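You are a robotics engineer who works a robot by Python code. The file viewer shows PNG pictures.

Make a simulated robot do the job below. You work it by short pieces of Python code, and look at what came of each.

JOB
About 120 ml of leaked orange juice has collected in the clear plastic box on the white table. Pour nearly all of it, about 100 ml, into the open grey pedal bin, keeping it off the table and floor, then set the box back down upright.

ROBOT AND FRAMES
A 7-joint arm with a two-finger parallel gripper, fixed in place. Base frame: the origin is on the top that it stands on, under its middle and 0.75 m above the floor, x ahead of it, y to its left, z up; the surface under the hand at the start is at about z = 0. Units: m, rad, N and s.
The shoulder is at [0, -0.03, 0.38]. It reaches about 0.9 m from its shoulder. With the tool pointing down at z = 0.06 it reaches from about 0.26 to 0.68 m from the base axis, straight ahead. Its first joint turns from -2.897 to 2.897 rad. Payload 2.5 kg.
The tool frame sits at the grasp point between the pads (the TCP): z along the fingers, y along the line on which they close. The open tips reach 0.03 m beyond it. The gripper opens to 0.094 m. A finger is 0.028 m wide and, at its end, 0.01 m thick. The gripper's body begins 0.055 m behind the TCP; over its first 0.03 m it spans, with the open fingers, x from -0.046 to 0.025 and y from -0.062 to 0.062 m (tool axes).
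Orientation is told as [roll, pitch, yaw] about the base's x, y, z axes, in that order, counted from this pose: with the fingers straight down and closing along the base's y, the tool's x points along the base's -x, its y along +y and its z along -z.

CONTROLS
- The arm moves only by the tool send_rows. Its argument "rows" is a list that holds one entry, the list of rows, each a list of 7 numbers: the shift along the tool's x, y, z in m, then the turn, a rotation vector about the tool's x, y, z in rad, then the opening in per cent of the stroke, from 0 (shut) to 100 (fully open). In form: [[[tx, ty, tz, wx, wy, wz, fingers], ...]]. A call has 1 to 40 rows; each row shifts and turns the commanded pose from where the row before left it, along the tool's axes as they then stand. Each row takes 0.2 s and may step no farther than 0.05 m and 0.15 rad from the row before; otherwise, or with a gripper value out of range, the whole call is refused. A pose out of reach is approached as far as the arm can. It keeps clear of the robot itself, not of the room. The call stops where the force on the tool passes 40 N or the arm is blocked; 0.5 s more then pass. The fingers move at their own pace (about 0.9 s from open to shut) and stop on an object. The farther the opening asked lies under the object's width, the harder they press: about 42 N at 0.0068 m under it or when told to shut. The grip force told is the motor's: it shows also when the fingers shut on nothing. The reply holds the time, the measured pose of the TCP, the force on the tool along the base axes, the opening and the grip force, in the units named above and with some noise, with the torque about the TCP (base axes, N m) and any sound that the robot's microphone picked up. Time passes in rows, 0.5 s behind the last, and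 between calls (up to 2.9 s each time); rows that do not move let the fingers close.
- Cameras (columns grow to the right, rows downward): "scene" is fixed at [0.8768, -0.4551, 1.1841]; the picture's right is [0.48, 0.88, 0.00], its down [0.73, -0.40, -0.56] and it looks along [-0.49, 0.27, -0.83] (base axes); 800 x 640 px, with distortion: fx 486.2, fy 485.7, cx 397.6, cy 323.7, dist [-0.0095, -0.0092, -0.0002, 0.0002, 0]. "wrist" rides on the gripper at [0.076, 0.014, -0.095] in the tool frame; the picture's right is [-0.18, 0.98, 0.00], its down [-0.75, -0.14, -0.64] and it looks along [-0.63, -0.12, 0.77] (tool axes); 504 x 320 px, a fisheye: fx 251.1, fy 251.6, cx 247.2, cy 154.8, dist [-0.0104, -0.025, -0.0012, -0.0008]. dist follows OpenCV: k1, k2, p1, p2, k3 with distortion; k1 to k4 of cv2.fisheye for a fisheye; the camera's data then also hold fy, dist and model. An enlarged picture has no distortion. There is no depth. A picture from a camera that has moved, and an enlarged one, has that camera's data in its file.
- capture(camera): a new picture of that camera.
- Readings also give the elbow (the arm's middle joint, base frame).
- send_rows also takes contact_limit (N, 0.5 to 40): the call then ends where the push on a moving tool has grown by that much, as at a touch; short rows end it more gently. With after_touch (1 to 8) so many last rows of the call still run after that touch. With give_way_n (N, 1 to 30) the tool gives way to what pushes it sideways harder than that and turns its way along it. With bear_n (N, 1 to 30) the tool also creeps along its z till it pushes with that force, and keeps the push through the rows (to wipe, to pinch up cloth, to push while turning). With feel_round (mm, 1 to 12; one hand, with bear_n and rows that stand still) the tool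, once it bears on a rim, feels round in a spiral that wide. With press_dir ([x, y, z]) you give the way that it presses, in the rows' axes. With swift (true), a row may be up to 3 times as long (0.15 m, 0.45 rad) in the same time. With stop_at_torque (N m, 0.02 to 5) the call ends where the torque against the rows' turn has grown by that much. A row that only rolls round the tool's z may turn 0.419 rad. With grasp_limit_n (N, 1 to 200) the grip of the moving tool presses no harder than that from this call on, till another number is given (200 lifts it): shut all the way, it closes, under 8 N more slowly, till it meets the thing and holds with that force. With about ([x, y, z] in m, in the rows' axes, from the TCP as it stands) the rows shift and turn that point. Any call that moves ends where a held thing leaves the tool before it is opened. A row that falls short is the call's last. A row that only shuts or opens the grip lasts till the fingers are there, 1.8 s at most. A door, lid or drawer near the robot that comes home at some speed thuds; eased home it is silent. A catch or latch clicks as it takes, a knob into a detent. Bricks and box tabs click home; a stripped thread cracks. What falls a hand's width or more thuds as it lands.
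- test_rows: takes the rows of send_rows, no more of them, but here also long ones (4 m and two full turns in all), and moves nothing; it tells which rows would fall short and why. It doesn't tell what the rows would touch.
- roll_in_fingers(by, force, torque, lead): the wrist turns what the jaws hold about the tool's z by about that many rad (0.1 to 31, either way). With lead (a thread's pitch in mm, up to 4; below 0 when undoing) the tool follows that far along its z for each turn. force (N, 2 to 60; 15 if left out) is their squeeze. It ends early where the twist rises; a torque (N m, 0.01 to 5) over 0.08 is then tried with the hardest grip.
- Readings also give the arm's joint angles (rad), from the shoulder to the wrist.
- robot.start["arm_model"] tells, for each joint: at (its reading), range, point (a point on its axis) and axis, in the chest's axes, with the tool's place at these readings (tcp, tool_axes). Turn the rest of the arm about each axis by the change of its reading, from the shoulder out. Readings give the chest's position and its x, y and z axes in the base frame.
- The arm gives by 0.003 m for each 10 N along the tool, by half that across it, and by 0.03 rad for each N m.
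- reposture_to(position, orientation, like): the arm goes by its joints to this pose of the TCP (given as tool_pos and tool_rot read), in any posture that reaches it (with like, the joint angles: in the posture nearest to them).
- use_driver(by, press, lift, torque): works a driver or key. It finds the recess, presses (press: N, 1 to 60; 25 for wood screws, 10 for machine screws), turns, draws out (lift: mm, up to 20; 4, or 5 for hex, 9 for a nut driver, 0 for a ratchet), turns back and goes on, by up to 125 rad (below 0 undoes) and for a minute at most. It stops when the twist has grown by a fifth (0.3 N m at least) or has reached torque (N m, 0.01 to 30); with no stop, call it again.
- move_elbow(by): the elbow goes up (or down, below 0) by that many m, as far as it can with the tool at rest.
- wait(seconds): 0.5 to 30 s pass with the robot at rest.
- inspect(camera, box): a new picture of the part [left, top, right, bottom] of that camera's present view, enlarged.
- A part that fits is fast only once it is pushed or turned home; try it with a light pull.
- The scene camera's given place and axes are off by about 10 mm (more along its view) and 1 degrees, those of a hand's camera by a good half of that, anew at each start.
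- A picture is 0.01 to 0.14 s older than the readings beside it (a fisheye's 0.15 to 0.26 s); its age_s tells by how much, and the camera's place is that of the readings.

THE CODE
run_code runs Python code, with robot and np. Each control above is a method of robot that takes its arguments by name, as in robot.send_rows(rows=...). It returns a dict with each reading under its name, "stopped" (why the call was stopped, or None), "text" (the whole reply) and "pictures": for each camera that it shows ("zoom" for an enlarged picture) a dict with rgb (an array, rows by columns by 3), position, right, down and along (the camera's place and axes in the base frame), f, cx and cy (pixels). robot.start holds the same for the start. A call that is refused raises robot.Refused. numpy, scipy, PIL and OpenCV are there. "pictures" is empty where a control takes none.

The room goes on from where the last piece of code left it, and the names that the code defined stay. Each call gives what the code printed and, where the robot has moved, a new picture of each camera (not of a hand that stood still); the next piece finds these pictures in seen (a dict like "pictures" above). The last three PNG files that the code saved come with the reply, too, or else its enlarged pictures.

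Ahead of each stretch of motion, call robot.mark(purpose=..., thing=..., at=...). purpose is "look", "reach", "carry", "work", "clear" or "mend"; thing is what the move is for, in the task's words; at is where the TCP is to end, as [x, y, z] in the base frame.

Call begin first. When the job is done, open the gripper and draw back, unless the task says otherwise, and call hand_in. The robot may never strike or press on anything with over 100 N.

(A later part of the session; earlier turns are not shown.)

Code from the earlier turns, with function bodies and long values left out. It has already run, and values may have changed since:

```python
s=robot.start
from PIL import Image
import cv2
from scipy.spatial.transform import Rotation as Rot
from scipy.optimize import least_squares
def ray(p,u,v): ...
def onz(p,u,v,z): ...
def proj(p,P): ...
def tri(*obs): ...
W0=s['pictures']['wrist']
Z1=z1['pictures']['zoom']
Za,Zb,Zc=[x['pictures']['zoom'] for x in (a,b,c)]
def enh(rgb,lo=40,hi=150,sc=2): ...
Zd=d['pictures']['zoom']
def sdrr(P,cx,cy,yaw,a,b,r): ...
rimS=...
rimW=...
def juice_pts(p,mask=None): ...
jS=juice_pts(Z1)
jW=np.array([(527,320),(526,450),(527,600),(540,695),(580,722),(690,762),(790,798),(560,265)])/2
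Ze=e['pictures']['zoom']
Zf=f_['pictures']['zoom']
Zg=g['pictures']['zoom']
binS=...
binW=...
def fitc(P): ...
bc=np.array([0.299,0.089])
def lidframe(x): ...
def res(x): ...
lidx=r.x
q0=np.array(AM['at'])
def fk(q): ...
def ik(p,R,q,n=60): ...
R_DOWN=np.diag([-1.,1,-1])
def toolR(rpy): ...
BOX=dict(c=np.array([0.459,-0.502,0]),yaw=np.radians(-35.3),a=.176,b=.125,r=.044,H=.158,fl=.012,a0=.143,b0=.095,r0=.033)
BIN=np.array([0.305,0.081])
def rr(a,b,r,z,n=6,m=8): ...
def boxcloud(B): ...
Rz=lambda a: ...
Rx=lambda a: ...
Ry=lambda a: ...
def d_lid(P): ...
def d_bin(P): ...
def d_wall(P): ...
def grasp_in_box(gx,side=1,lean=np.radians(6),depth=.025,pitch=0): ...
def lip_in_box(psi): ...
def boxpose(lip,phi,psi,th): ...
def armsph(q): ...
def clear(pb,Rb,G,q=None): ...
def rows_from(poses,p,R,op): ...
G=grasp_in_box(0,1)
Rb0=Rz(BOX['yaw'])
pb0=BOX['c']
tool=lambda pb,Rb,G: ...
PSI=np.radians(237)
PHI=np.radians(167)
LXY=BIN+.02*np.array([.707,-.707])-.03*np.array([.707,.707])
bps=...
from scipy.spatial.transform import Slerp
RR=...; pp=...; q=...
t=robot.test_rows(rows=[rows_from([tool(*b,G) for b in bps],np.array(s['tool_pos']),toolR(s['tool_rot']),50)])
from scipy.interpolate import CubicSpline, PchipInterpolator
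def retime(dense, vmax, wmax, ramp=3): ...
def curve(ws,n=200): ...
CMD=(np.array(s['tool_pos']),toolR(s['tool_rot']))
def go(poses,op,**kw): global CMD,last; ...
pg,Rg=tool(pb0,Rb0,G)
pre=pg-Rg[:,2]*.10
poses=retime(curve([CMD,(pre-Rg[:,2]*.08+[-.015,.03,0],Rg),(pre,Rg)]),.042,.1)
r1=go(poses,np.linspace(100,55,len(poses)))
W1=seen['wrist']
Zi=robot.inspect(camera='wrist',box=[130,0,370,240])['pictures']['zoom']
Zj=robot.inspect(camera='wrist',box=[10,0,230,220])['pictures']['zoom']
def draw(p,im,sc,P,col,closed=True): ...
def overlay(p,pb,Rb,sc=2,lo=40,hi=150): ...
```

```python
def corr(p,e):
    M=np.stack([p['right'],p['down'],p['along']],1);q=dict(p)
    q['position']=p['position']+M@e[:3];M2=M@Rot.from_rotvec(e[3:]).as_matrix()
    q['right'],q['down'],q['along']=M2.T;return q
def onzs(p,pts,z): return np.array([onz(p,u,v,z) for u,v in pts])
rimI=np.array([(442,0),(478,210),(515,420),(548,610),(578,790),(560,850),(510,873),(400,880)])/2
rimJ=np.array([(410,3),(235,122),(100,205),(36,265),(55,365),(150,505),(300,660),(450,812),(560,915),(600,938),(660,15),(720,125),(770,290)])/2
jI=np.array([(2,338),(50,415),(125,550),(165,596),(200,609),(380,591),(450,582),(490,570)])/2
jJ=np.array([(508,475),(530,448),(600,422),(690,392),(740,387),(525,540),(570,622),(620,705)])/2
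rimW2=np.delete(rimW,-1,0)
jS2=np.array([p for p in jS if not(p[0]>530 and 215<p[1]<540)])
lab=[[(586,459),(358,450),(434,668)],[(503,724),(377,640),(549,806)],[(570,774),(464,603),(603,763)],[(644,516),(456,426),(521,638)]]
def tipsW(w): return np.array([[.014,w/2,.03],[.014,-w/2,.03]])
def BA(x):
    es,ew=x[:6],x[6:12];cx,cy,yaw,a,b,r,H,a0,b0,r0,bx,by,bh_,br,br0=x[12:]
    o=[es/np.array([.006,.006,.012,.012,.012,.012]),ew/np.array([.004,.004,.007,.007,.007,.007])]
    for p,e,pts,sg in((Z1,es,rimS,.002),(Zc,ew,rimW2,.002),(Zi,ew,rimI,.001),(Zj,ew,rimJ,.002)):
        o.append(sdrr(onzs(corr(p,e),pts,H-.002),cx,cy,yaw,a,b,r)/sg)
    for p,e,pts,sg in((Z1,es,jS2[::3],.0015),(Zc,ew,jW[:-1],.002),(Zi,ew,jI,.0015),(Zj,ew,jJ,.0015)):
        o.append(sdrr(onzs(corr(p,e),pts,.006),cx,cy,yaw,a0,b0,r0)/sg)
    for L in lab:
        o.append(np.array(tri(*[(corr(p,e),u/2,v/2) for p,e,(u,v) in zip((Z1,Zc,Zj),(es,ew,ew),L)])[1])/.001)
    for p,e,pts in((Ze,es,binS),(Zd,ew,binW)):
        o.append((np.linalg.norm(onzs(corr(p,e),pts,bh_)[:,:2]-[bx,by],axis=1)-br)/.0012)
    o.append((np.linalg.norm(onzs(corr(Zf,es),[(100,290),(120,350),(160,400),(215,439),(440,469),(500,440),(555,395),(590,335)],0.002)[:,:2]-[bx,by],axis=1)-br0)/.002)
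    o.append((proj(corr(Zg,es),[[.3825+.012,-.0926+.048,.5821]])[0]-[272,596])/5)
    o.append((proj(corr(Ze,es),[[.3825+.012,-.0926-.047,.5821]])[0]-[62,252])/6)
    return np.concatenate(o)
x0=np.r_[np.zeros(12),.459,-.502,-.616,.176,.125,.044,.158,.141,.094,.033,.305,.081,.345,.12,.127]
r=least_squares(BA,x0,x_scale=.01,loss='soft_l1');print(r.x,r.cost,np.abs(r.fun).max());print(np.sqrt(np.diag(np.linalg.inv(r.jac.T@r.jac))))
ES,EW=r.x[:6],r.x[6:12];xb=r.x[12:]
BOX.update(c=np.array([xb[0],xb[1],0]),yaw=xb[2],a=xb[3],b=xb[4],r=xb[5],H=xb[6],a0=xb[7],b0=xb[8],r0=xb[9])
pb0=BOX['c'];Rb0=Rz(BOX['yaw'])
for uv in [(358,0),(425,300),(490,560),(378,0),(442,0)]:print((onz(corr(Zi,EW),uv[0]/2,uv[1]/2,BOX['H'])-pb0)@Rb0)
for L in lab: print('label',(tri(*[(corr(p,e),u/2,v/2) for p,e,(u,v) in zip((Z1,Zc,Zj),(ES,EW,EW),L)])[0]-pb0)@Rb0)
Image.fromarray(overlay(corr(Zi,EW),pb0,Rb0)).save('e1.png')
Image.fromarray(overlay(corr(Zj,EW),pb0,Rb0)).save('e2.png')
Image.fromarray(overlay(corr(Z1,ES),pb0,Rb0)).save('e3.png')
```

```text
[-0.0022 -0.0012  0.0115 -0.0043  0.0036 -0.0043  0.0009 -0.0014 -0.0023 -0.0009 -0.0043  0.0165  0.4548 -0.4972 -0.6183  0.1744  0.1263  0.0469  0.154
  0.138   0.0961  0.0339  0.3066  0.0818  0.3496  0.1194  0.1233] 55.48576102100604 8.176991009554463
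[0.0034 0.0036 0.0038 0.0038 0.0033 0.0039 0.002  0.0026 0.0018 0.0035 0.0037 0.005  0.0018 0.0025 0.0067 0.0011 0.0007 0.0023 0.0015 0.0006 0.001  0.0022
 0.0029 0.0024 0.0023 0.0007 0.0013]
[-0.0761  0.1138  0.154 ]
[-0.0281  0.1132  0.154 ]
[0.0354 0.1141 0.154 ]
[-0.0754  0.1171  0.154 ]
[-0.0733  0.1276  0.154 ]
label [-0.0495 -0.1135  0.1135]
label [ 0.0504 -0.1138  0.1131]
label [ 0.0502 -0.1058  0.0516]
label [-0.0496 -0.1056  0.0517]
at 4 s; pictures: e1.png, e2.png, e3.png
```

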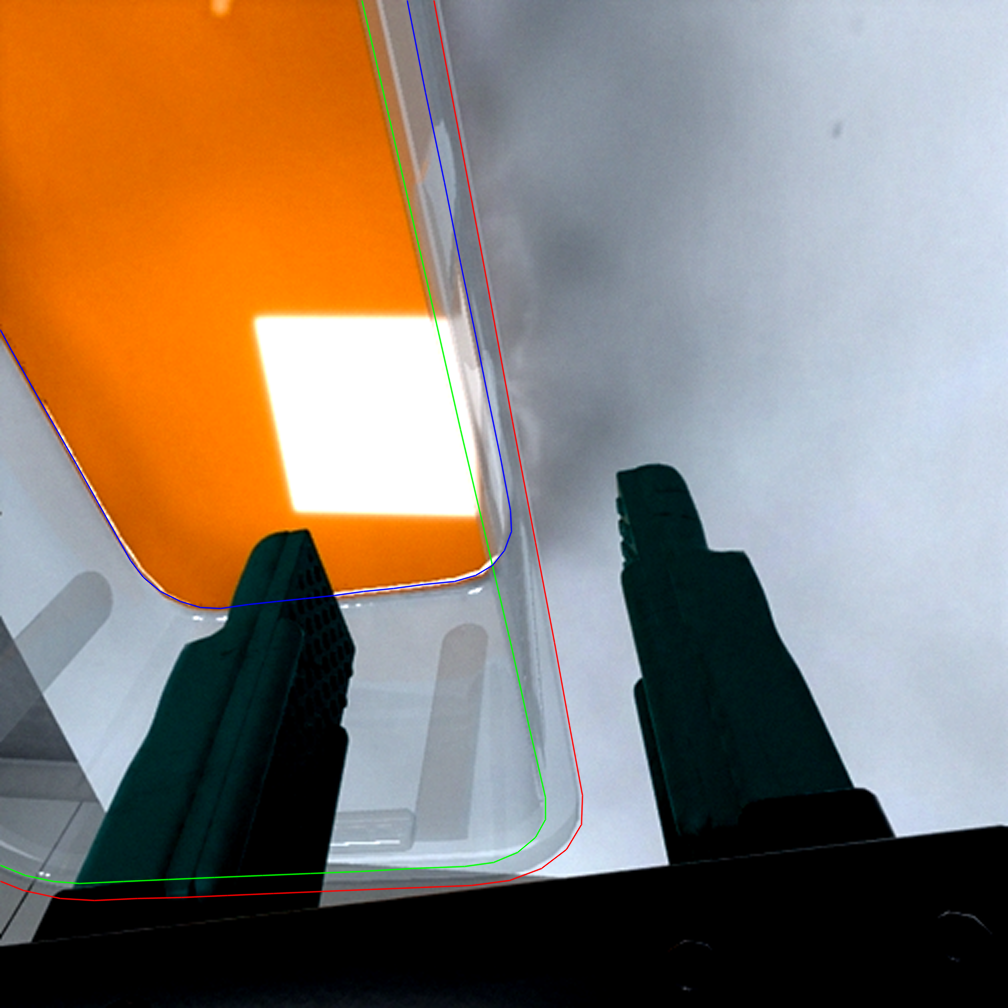

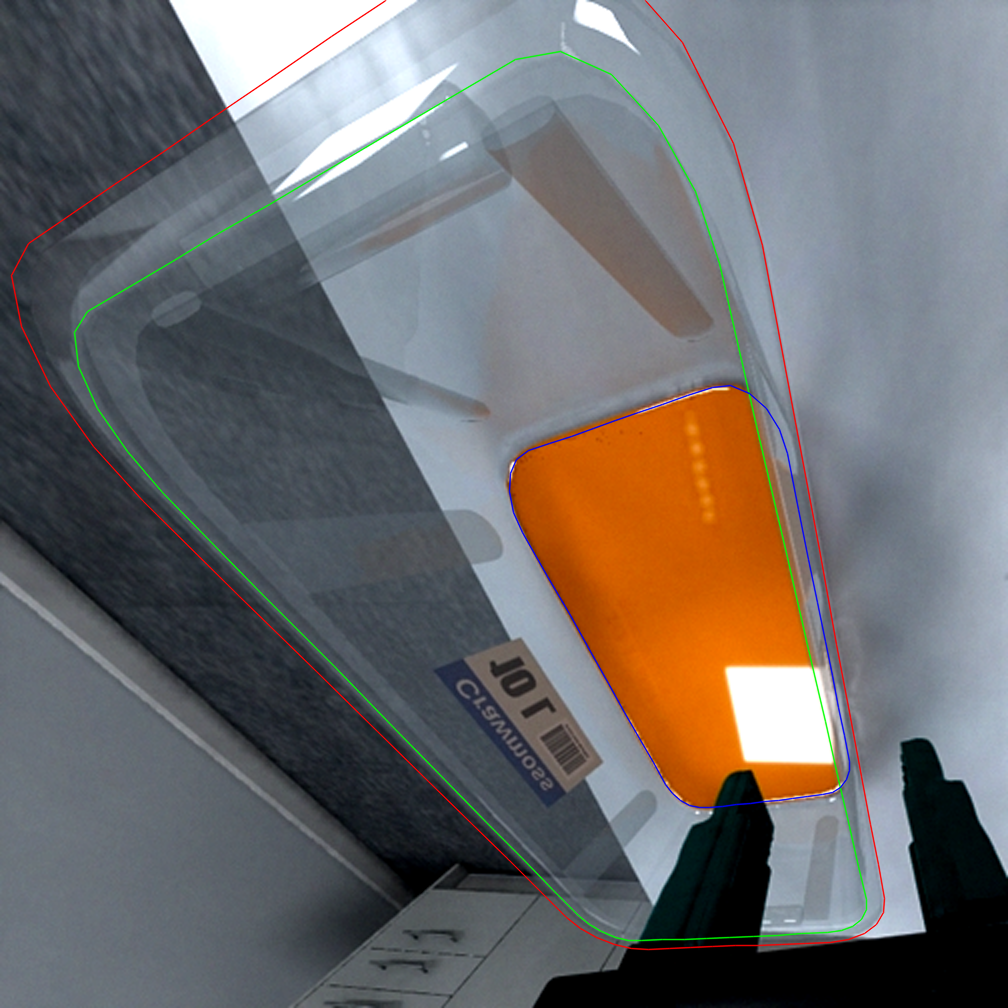

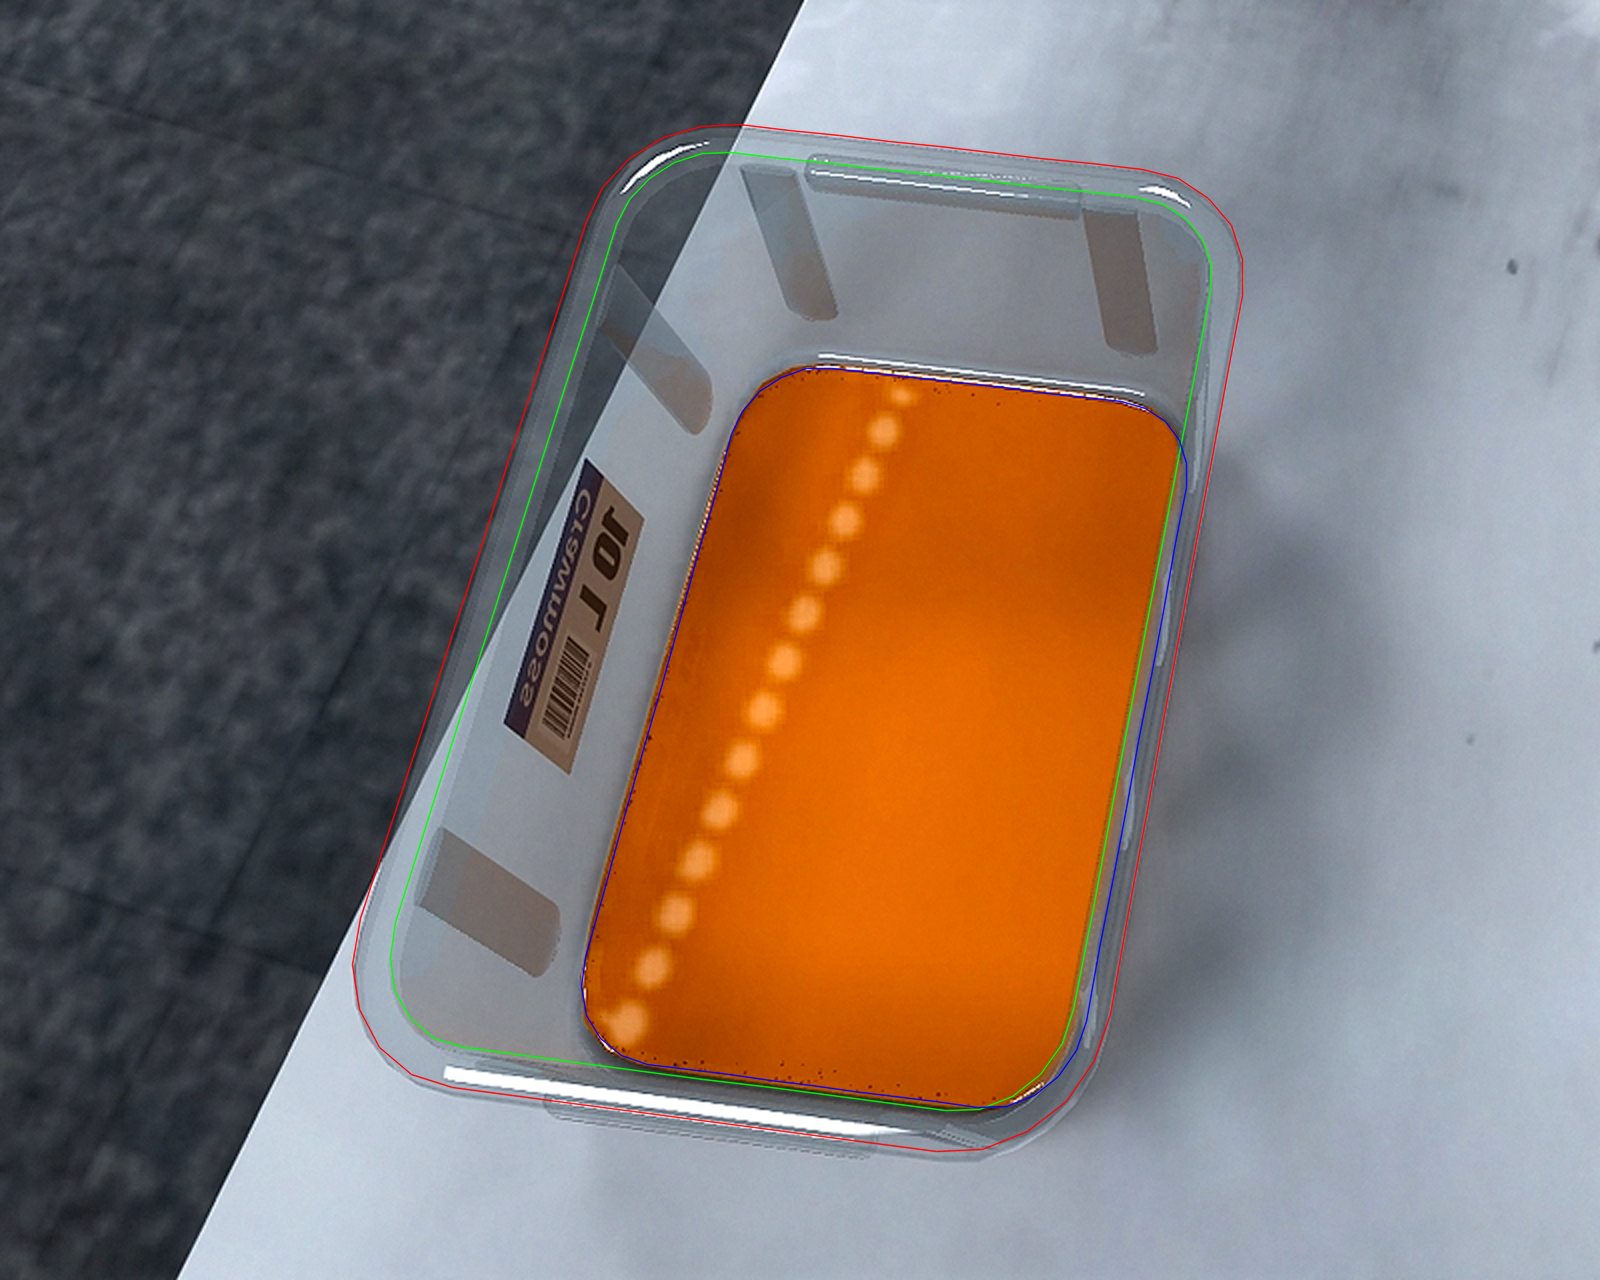

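```python
Zk=robot.inspect(camera='wrist',box=[120,80,360,250])['pictures']['zoom']
im=enh(Zk['rgb'],5,90,2);pk=corr(Zk,EW);Rt=toolR(r1['tool_rot']);pt=np.array(r1['tool_pos'])
for z in (.03,.015,0,-.015,-.03,-.045):
    for sy in (-1,1):
        P=np.array([[.014,sy*.0262,z],[-.014,sy*.0262,z]])@Rt.T+pt;draw(pk,im,2,P,(255,255,0) if z==0 else (255,0,0),False)
Image.fromarray(im).save('e1.png')
Image.fromarray(enh(W0['rgb'][70:250,70:440],5,100,4)).save('e2.png')
```

```text
at 4 s; pictures: e1.png, e2.png
```

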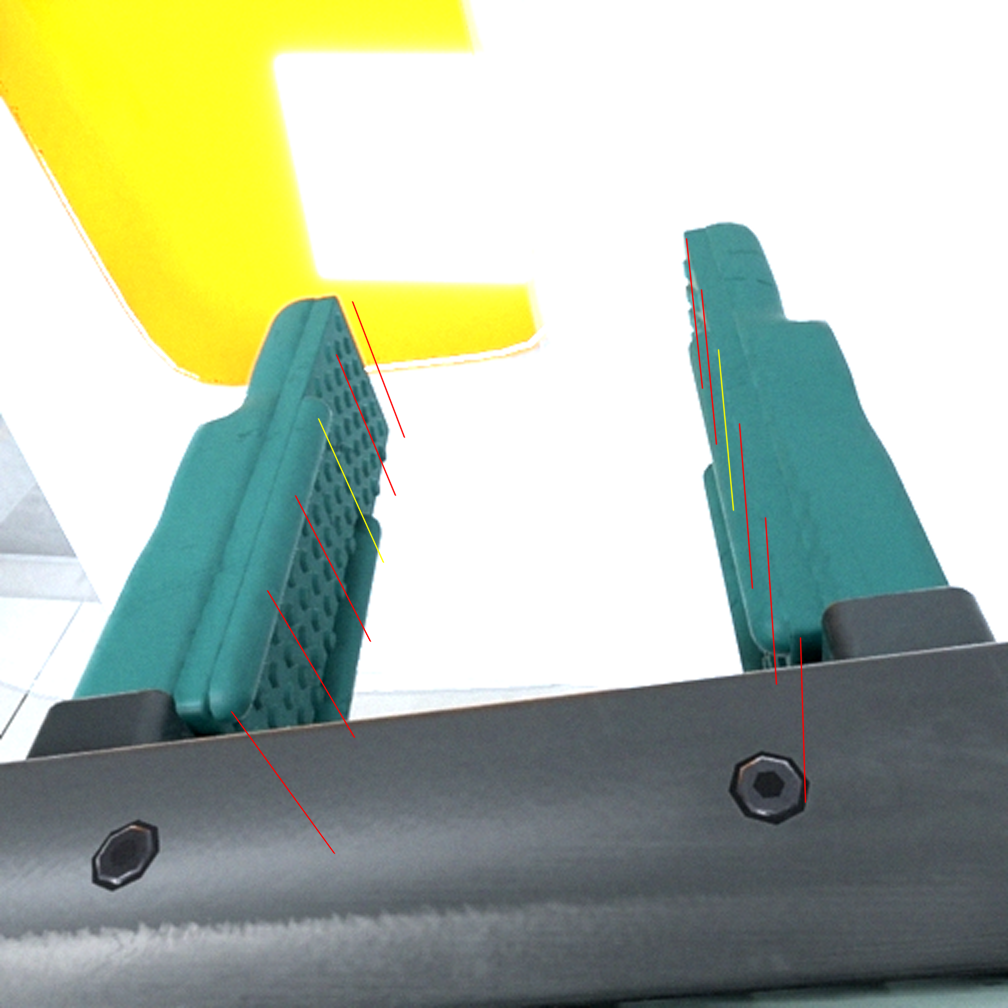

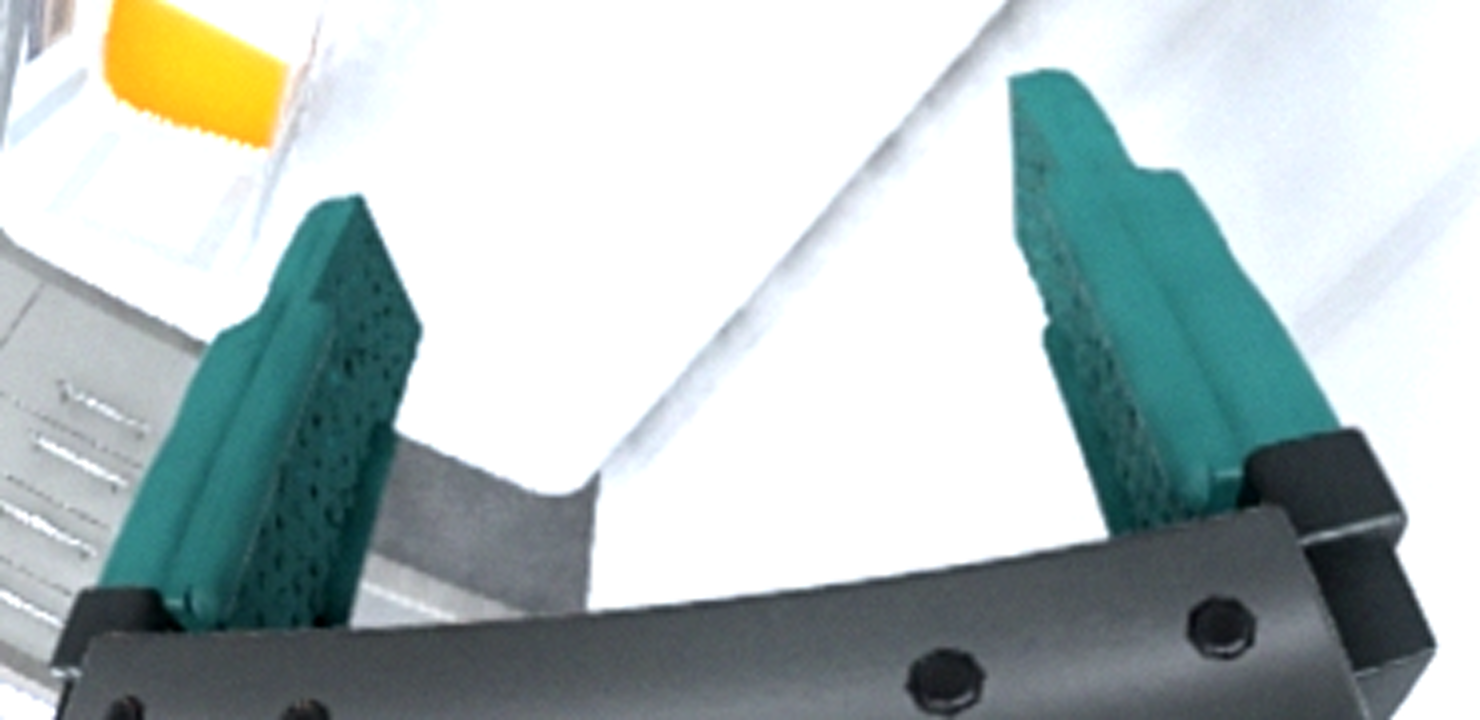

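```python
BIN=xb[10:12].copy();BH=.351;BOX['fl']=.0125
lc=lidframe(lidx)[0]+np.r_[BIN-bc,0.005]
CL=boxcloud(BOX)
G=grasp_in_box(0,1,np.radians(7.3),.03);G[0][1]=.1158
pg,Rg=tool(pb0,Rb0,G);print(pg)
poses=retime(curve([CMD,(pg,Rg)]),.02,.05,2)
robot.mark(purpose='reach',thing='clear plastic box',at=list(map(float,pg)))
r2=go(poses+[poses[-1]]*2,list(np.linspace(55,45,len(poses)))+[0,0])
Zl=robot.inspect(camera='wrist',box=[10,0,230,220])['pictures']['zoom']
Image.fromarray(overlay(corr(Zl,EW),pb0,Rb0)).save('e1.png')
Zm=robot.inspect(camera='scene',box=[180,360,380,570])['pictures']['zoom']
Image.fromarray(overlay(corr(Zm,ES),pb0,Rb0)).save('e2.png')
```

```text
[ 0.522  -0.4028  0.124 ]
time: 6.3
tool_pos: [0.5228, -0.403, 0.1248]
tool_rot: [-0.123, -0.001, -0.622]
contact_force: [0.2, -0.1, -1.0]
mean force: [0.01, 0.46, -0.32]
wrist_torque: [0.17, -0.16, 0.14]
width: 0.0186
gripper_force: 42.3
joint angles: [0.501, 1.197, -0.18, 0.983, 0.054, 0.974, 0.023]
elbow: [0.3052, -0.2058, 0.4794]
joints allow a turn about the tool's z of: [3.316, -3.491]
chest position: [-0.0007, 0.0007, 0.3801]
chest axes: [[1.0, 0.0, 0.0], [0.0, 1.0, 0.0], [0.0, 0.0, 1.0]]
cmd [ 0.522  -0.4028  0.124 ] [-0.1274  0.     -0.6183]
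at 6 s; pictures: scene, wrist, e1.png, e2.png
```

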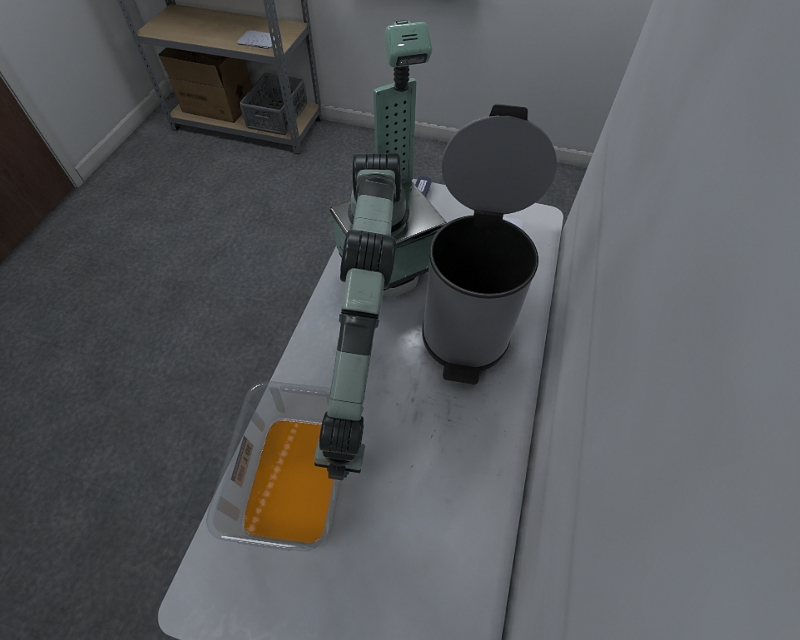

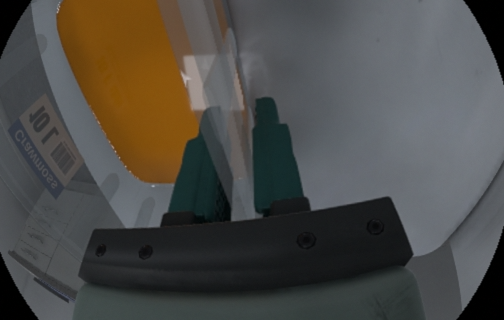

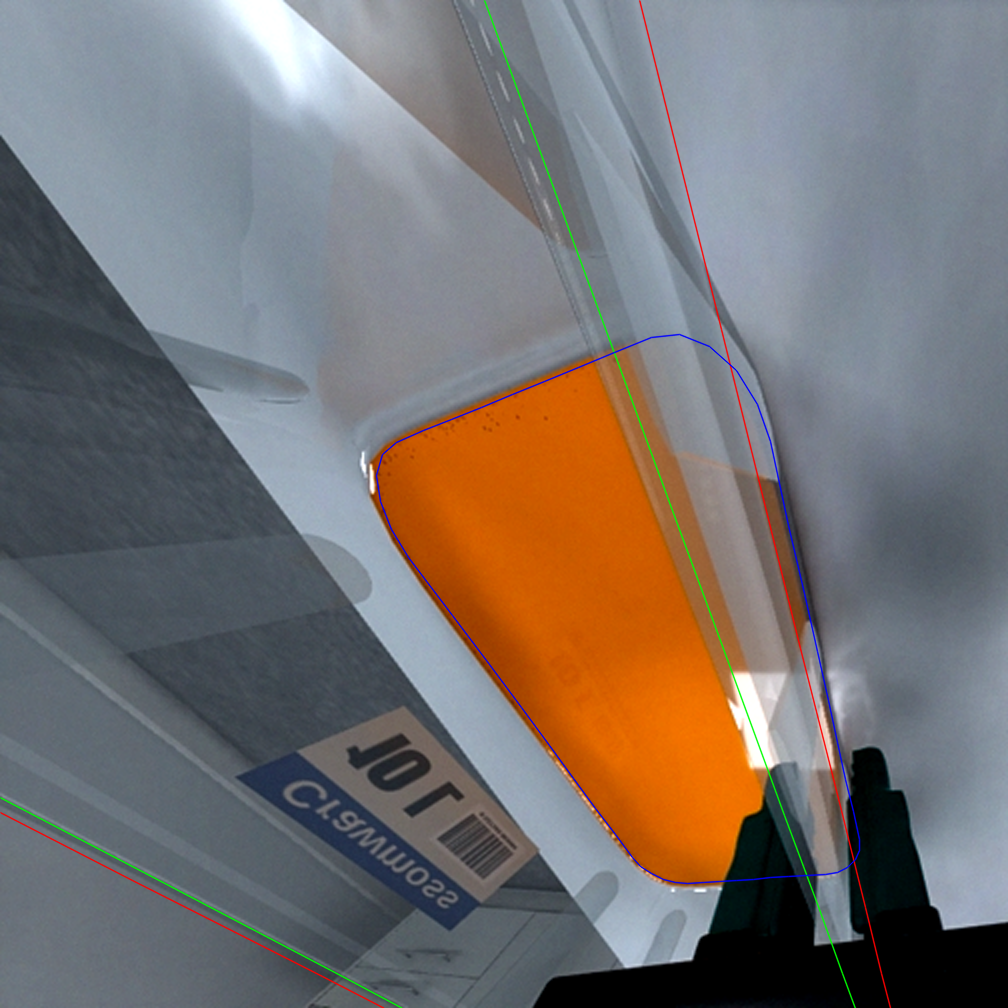

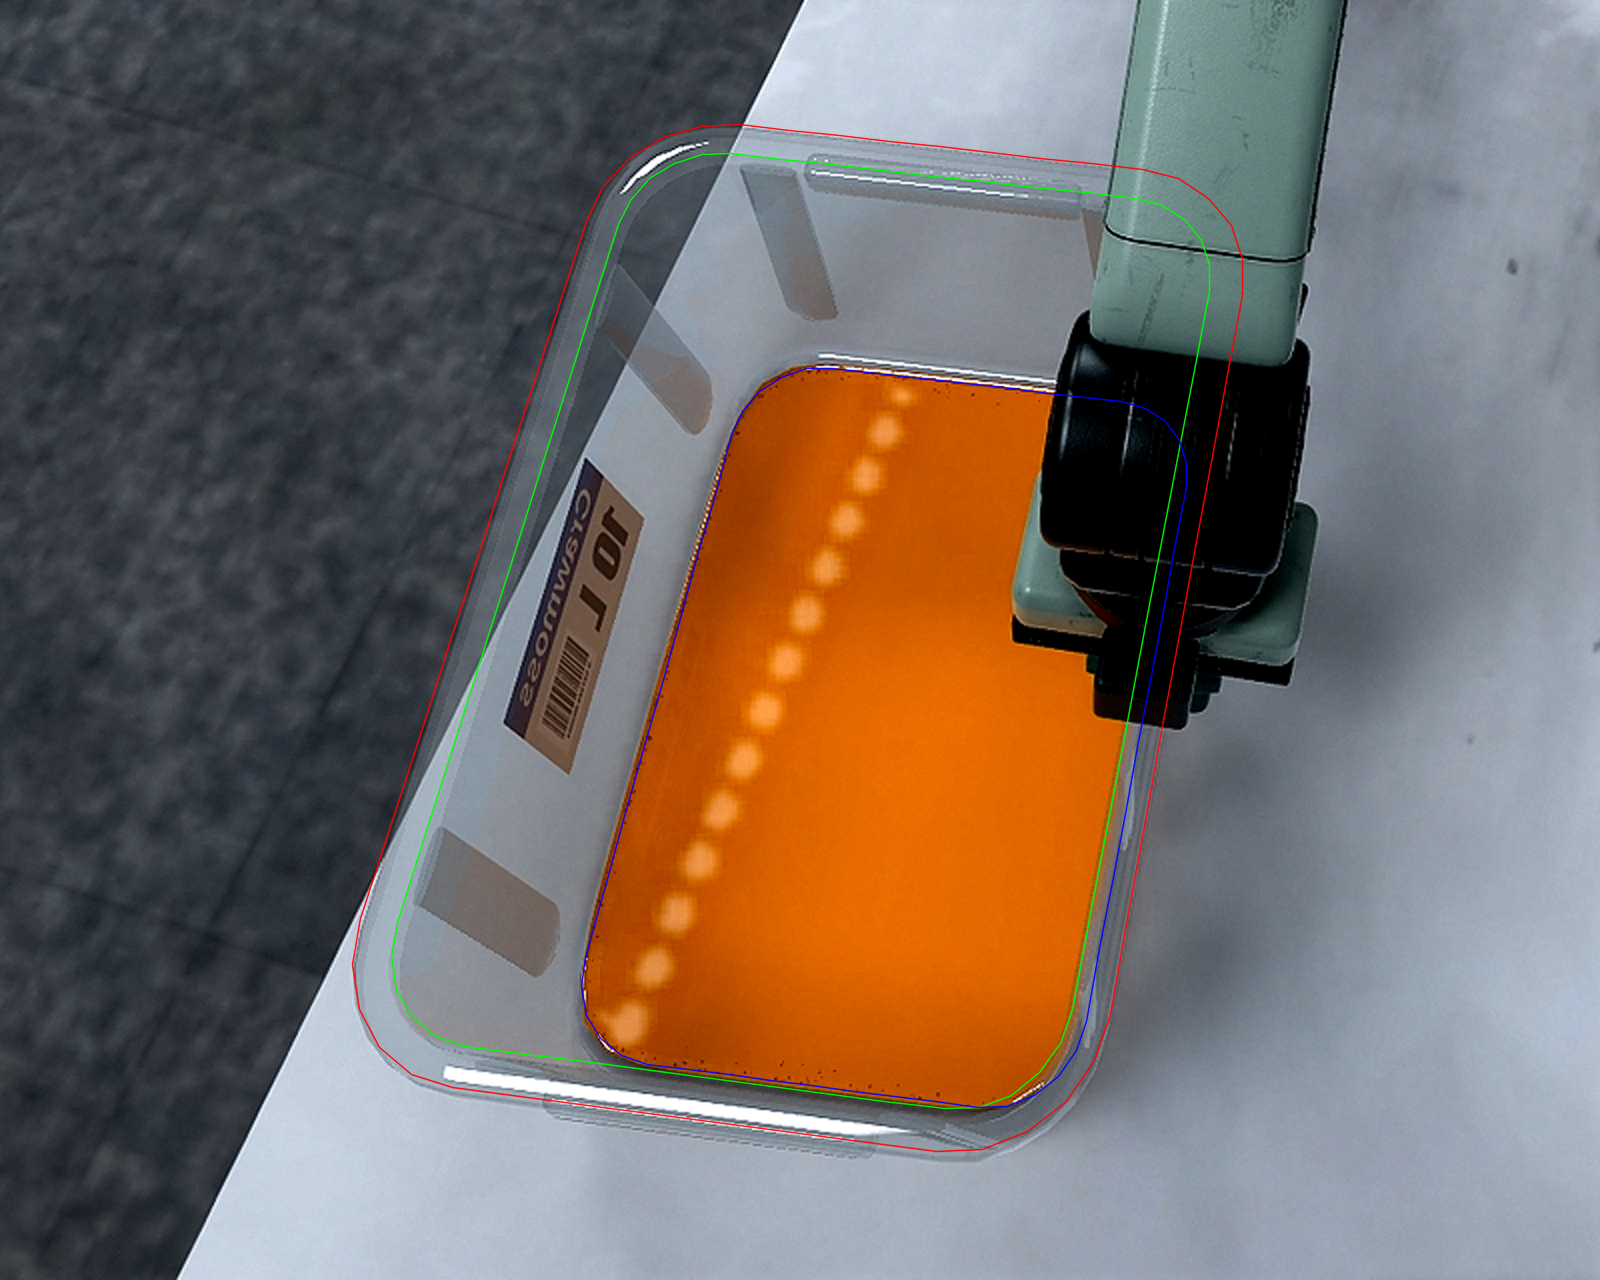

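```python
LB=[0,80,130,210]
Lref=robot.inspect(camera='wrist',box=LB)['pictures']['zoom'];W2=seen['wrist']
up=pg+[0,0,.09]
robot.mark(purpose='carry',thing='clear plastic box',at=list(map(float,up)))
poses=retime(curve([CMD,(up,Rg)]),.015,.05,3)
r3=go(poses,0)
Zn=robot.inspect(camera='wrist',box=[10,0,230,220])['pictures']['zoom']
Image.fromarray(overlay(corr(Zn,EW),pb0+[0,0,.09],Rb0)).save('e1.png')
Zo=robot.inspect(camera='scene',box=[160,340,400,580])['pictures']['zoom']
Image.fromarray(overlay(corr(Zo,ES),pb0+[0,0,.09],Rb0)).save('e2.png')
```

```text
time: 8.6
tool_pos: [0.5223, -0.4037, 0.2136]
tool_rot: [-0.125, 0.004, -0.621]
contact_force: [-0.4, 0.1, -6.8]
wrist_torque: [0.62, -0.37, -0.01]
width: 0.0205
gripper_force: 41.9
joint angles: [0.497, 1.063, -0.19, 0.972, 0.045, 1.121, 0.009]
elbow: [0.2934, -0.1982, 0.5244]
joints allow a turn about the tool's z of: [3.316, -3.316]
chest position: [-0.0007, 0.0007, 0.3801]
chest axes: [[1.0, 0.0, -0.0001], [0.0, 1.0, 0.0001], [0.0001, -0.0001, 1.0]]
cmd [ 0.522  -0.4028  0.214 ] [-0.1274  0.     -0.6183]
at 9 s; pictures: scene, wrist, e1.png, e2.png
```

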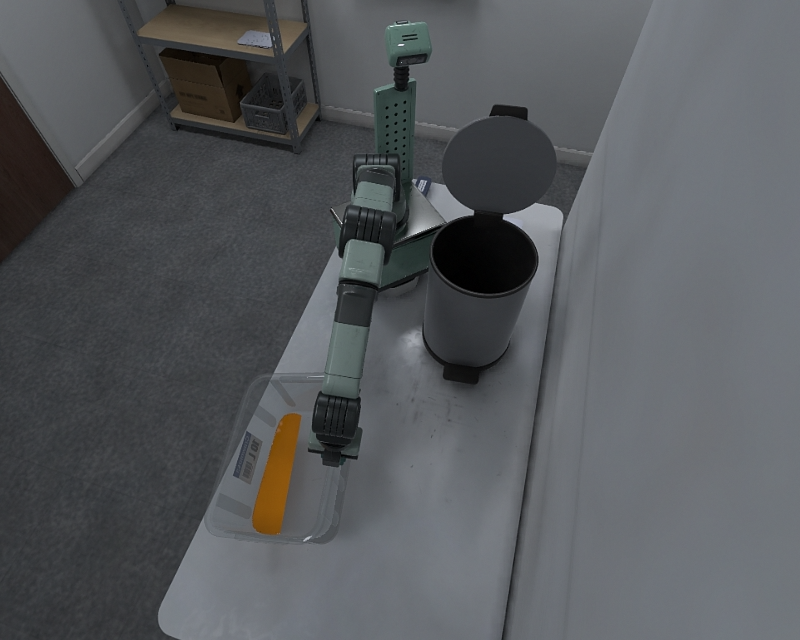

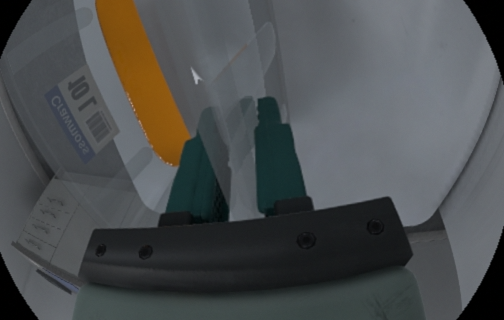

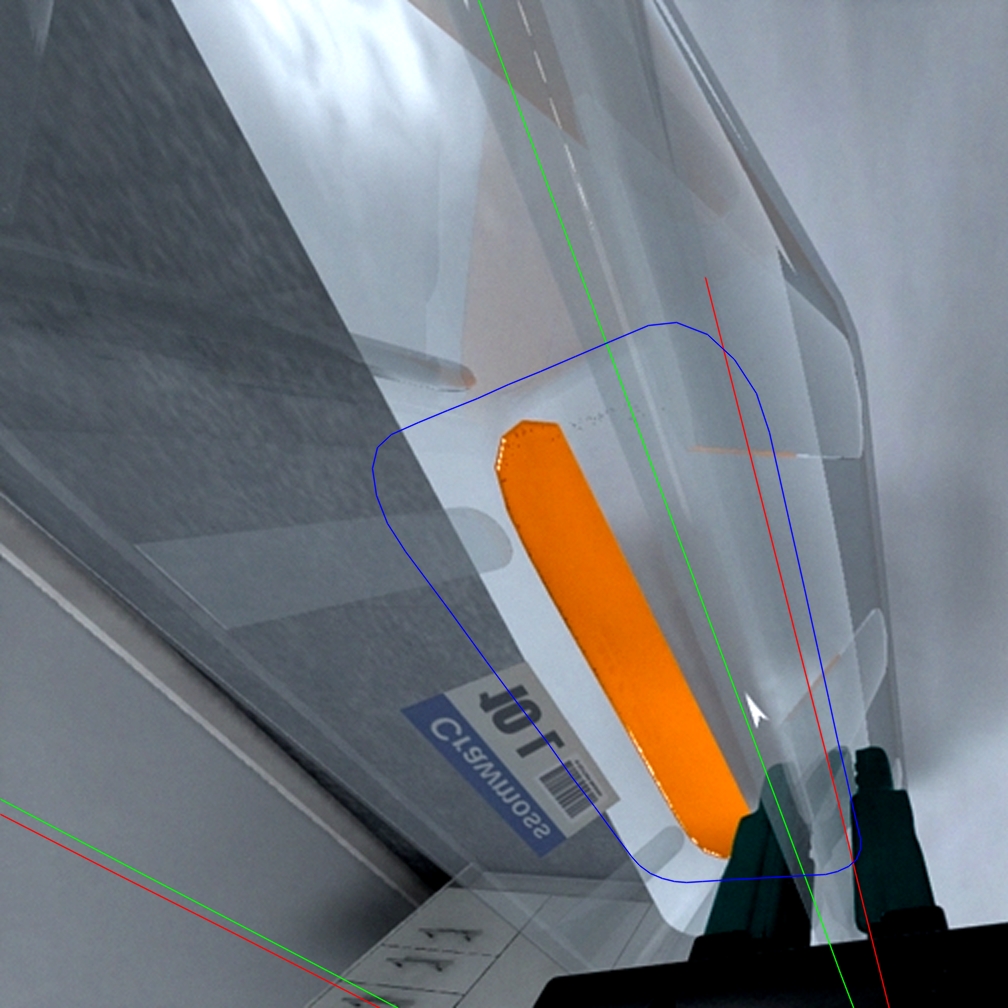

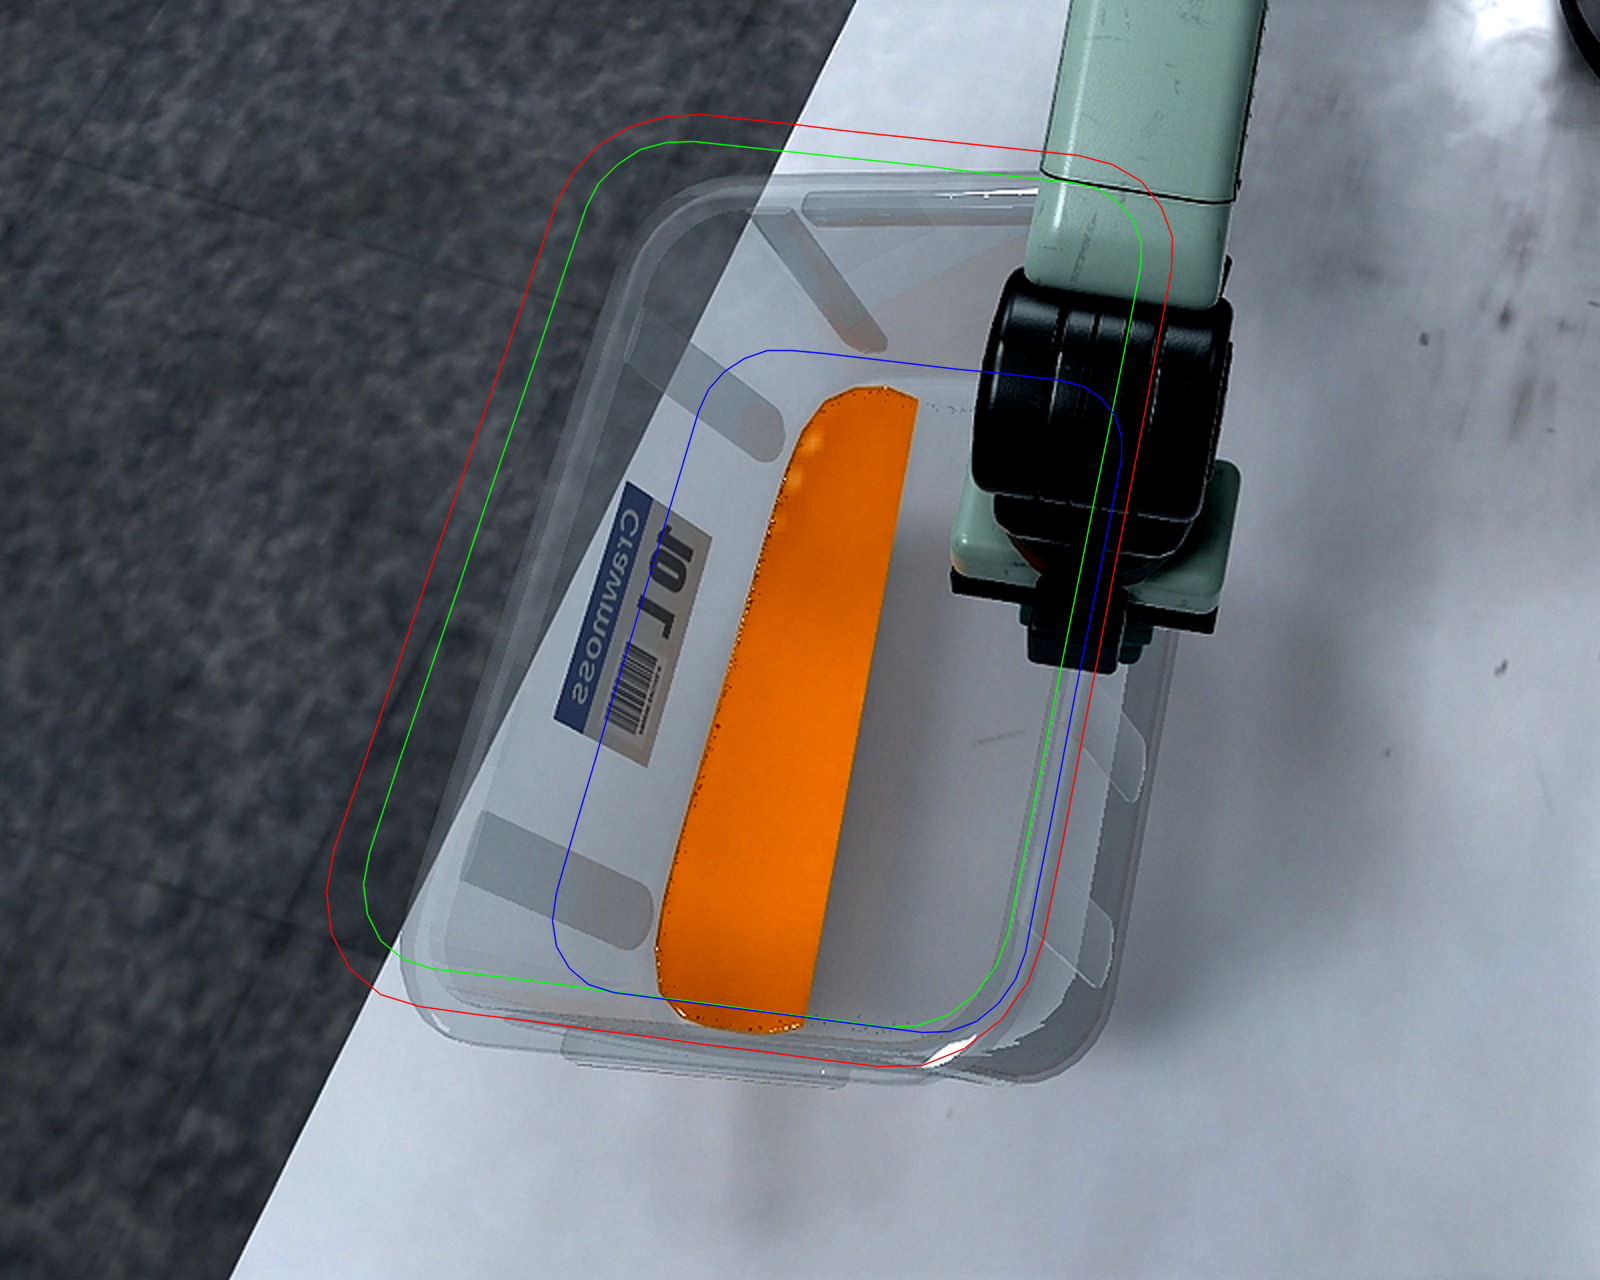

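```python
LAB=np.array([[-.0497,-.1137,.1133],[.0503,-.1137,.1133],[.0503,-.1057,.0516],[-.0497,-.1057,.0516]])
PIV=np.array([0,.119,.149])   # pivot on the rim, box frame
def meas(r): return np.array(r['tool_pos']),toolR(r['tool_rot'])
pt2,Rt2=meas(r2);G0=(Rb0.T@(pt2-pb0),Rb0.T@Rt2)
def Gof(x):
    D=Rot.from_rotvec(x[3:]).as_matrix()  # box moved in its own frame about PIV
    return D.T@(G0[0]-PIV-x[:3])+PIV,D.T@G0[1]
def boxfrom(pt,Rt,G):
    Rb=Rt@G[1].T;return pt-Rb@G[0],Rb
def fitgrip(r,obs,x0=np.zeros(6)):
    def f(x):
        pb,Rb=boxfrom(*meas(r),Gof(x));o=[x[:3]/.004]
        for p,P,uv,sg in obs:
            for Pi,(u,v) in zip(P,uv):
                oo,d=ray(p,u,v);o.append(np.cross(d,pb+Rb@Pi-oo)/sg)
        return np.concatenate(o)
    q=least_squares(f,x0);print('shift',q.x[:3],'deg',np.degrees(q.x[3:]),'res',np.abs(q.fun).max());return q.x
print(proj(corr(Zl,EW),LAB@Rb0.T+pb0)*2)
fitgrip(r2,[(corr(Zl,EW),LAB,np.array([(236,776),(450,929),(539,850),(405,706)])/2,.001)])
x3=fitgrip(r3,[(corr(Zn,EW),LAB,np.array([(400,710),(541,858),(620,799),(525,661)])/2,.001),(corr(Zo,ES),LAB,np.array([(627,480),(553,718),(648,768),(712,538)])/2,.002)])
G3=Gof(x3);pb,Rb=boxfrom(*meas(r3),G3);print('lowest',(CL@Rb.T+pb)[:,2].min())
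Image.fromarray(overlay(corr(Zo,ES),pb,Rb)).save('e2.png')
rr_=robot.inspect(camera='wrist',box=[10,0,230,220]);Zn2=rr_['pictures']['zoom'];print(rr_['text'])
Image.fromarray(overlay(corr(Zn2,EW),pb,Rb)).save('e1.png')
Zp=robot.inspect(camera='wrist',box=[160,80,320,240])['pictures']['zoom']
Image.fromarray(enh(Zp['rgb'],20,140,2)).save('e3.png')
```

```text
[[241.6301 769.4649]
 [453.3342 925.7883]
 [541.0108 848.8031]
 [405.1861 702.9204]]
shift [ 0.0019 -0.0008  0.0014] deg [-0.0238  0.2744 -0.2097] res 0.7740453923411328
shift [0.0022 0.002  0.0029] deg [13.9163  0.1224  0.0102] res 0.9533828867727967
lowest 0.0432070223425513
0.78 times; it has an f, cx and cy of its own
at 9 s; pictures: e2.png, e1.png, e3.png
```

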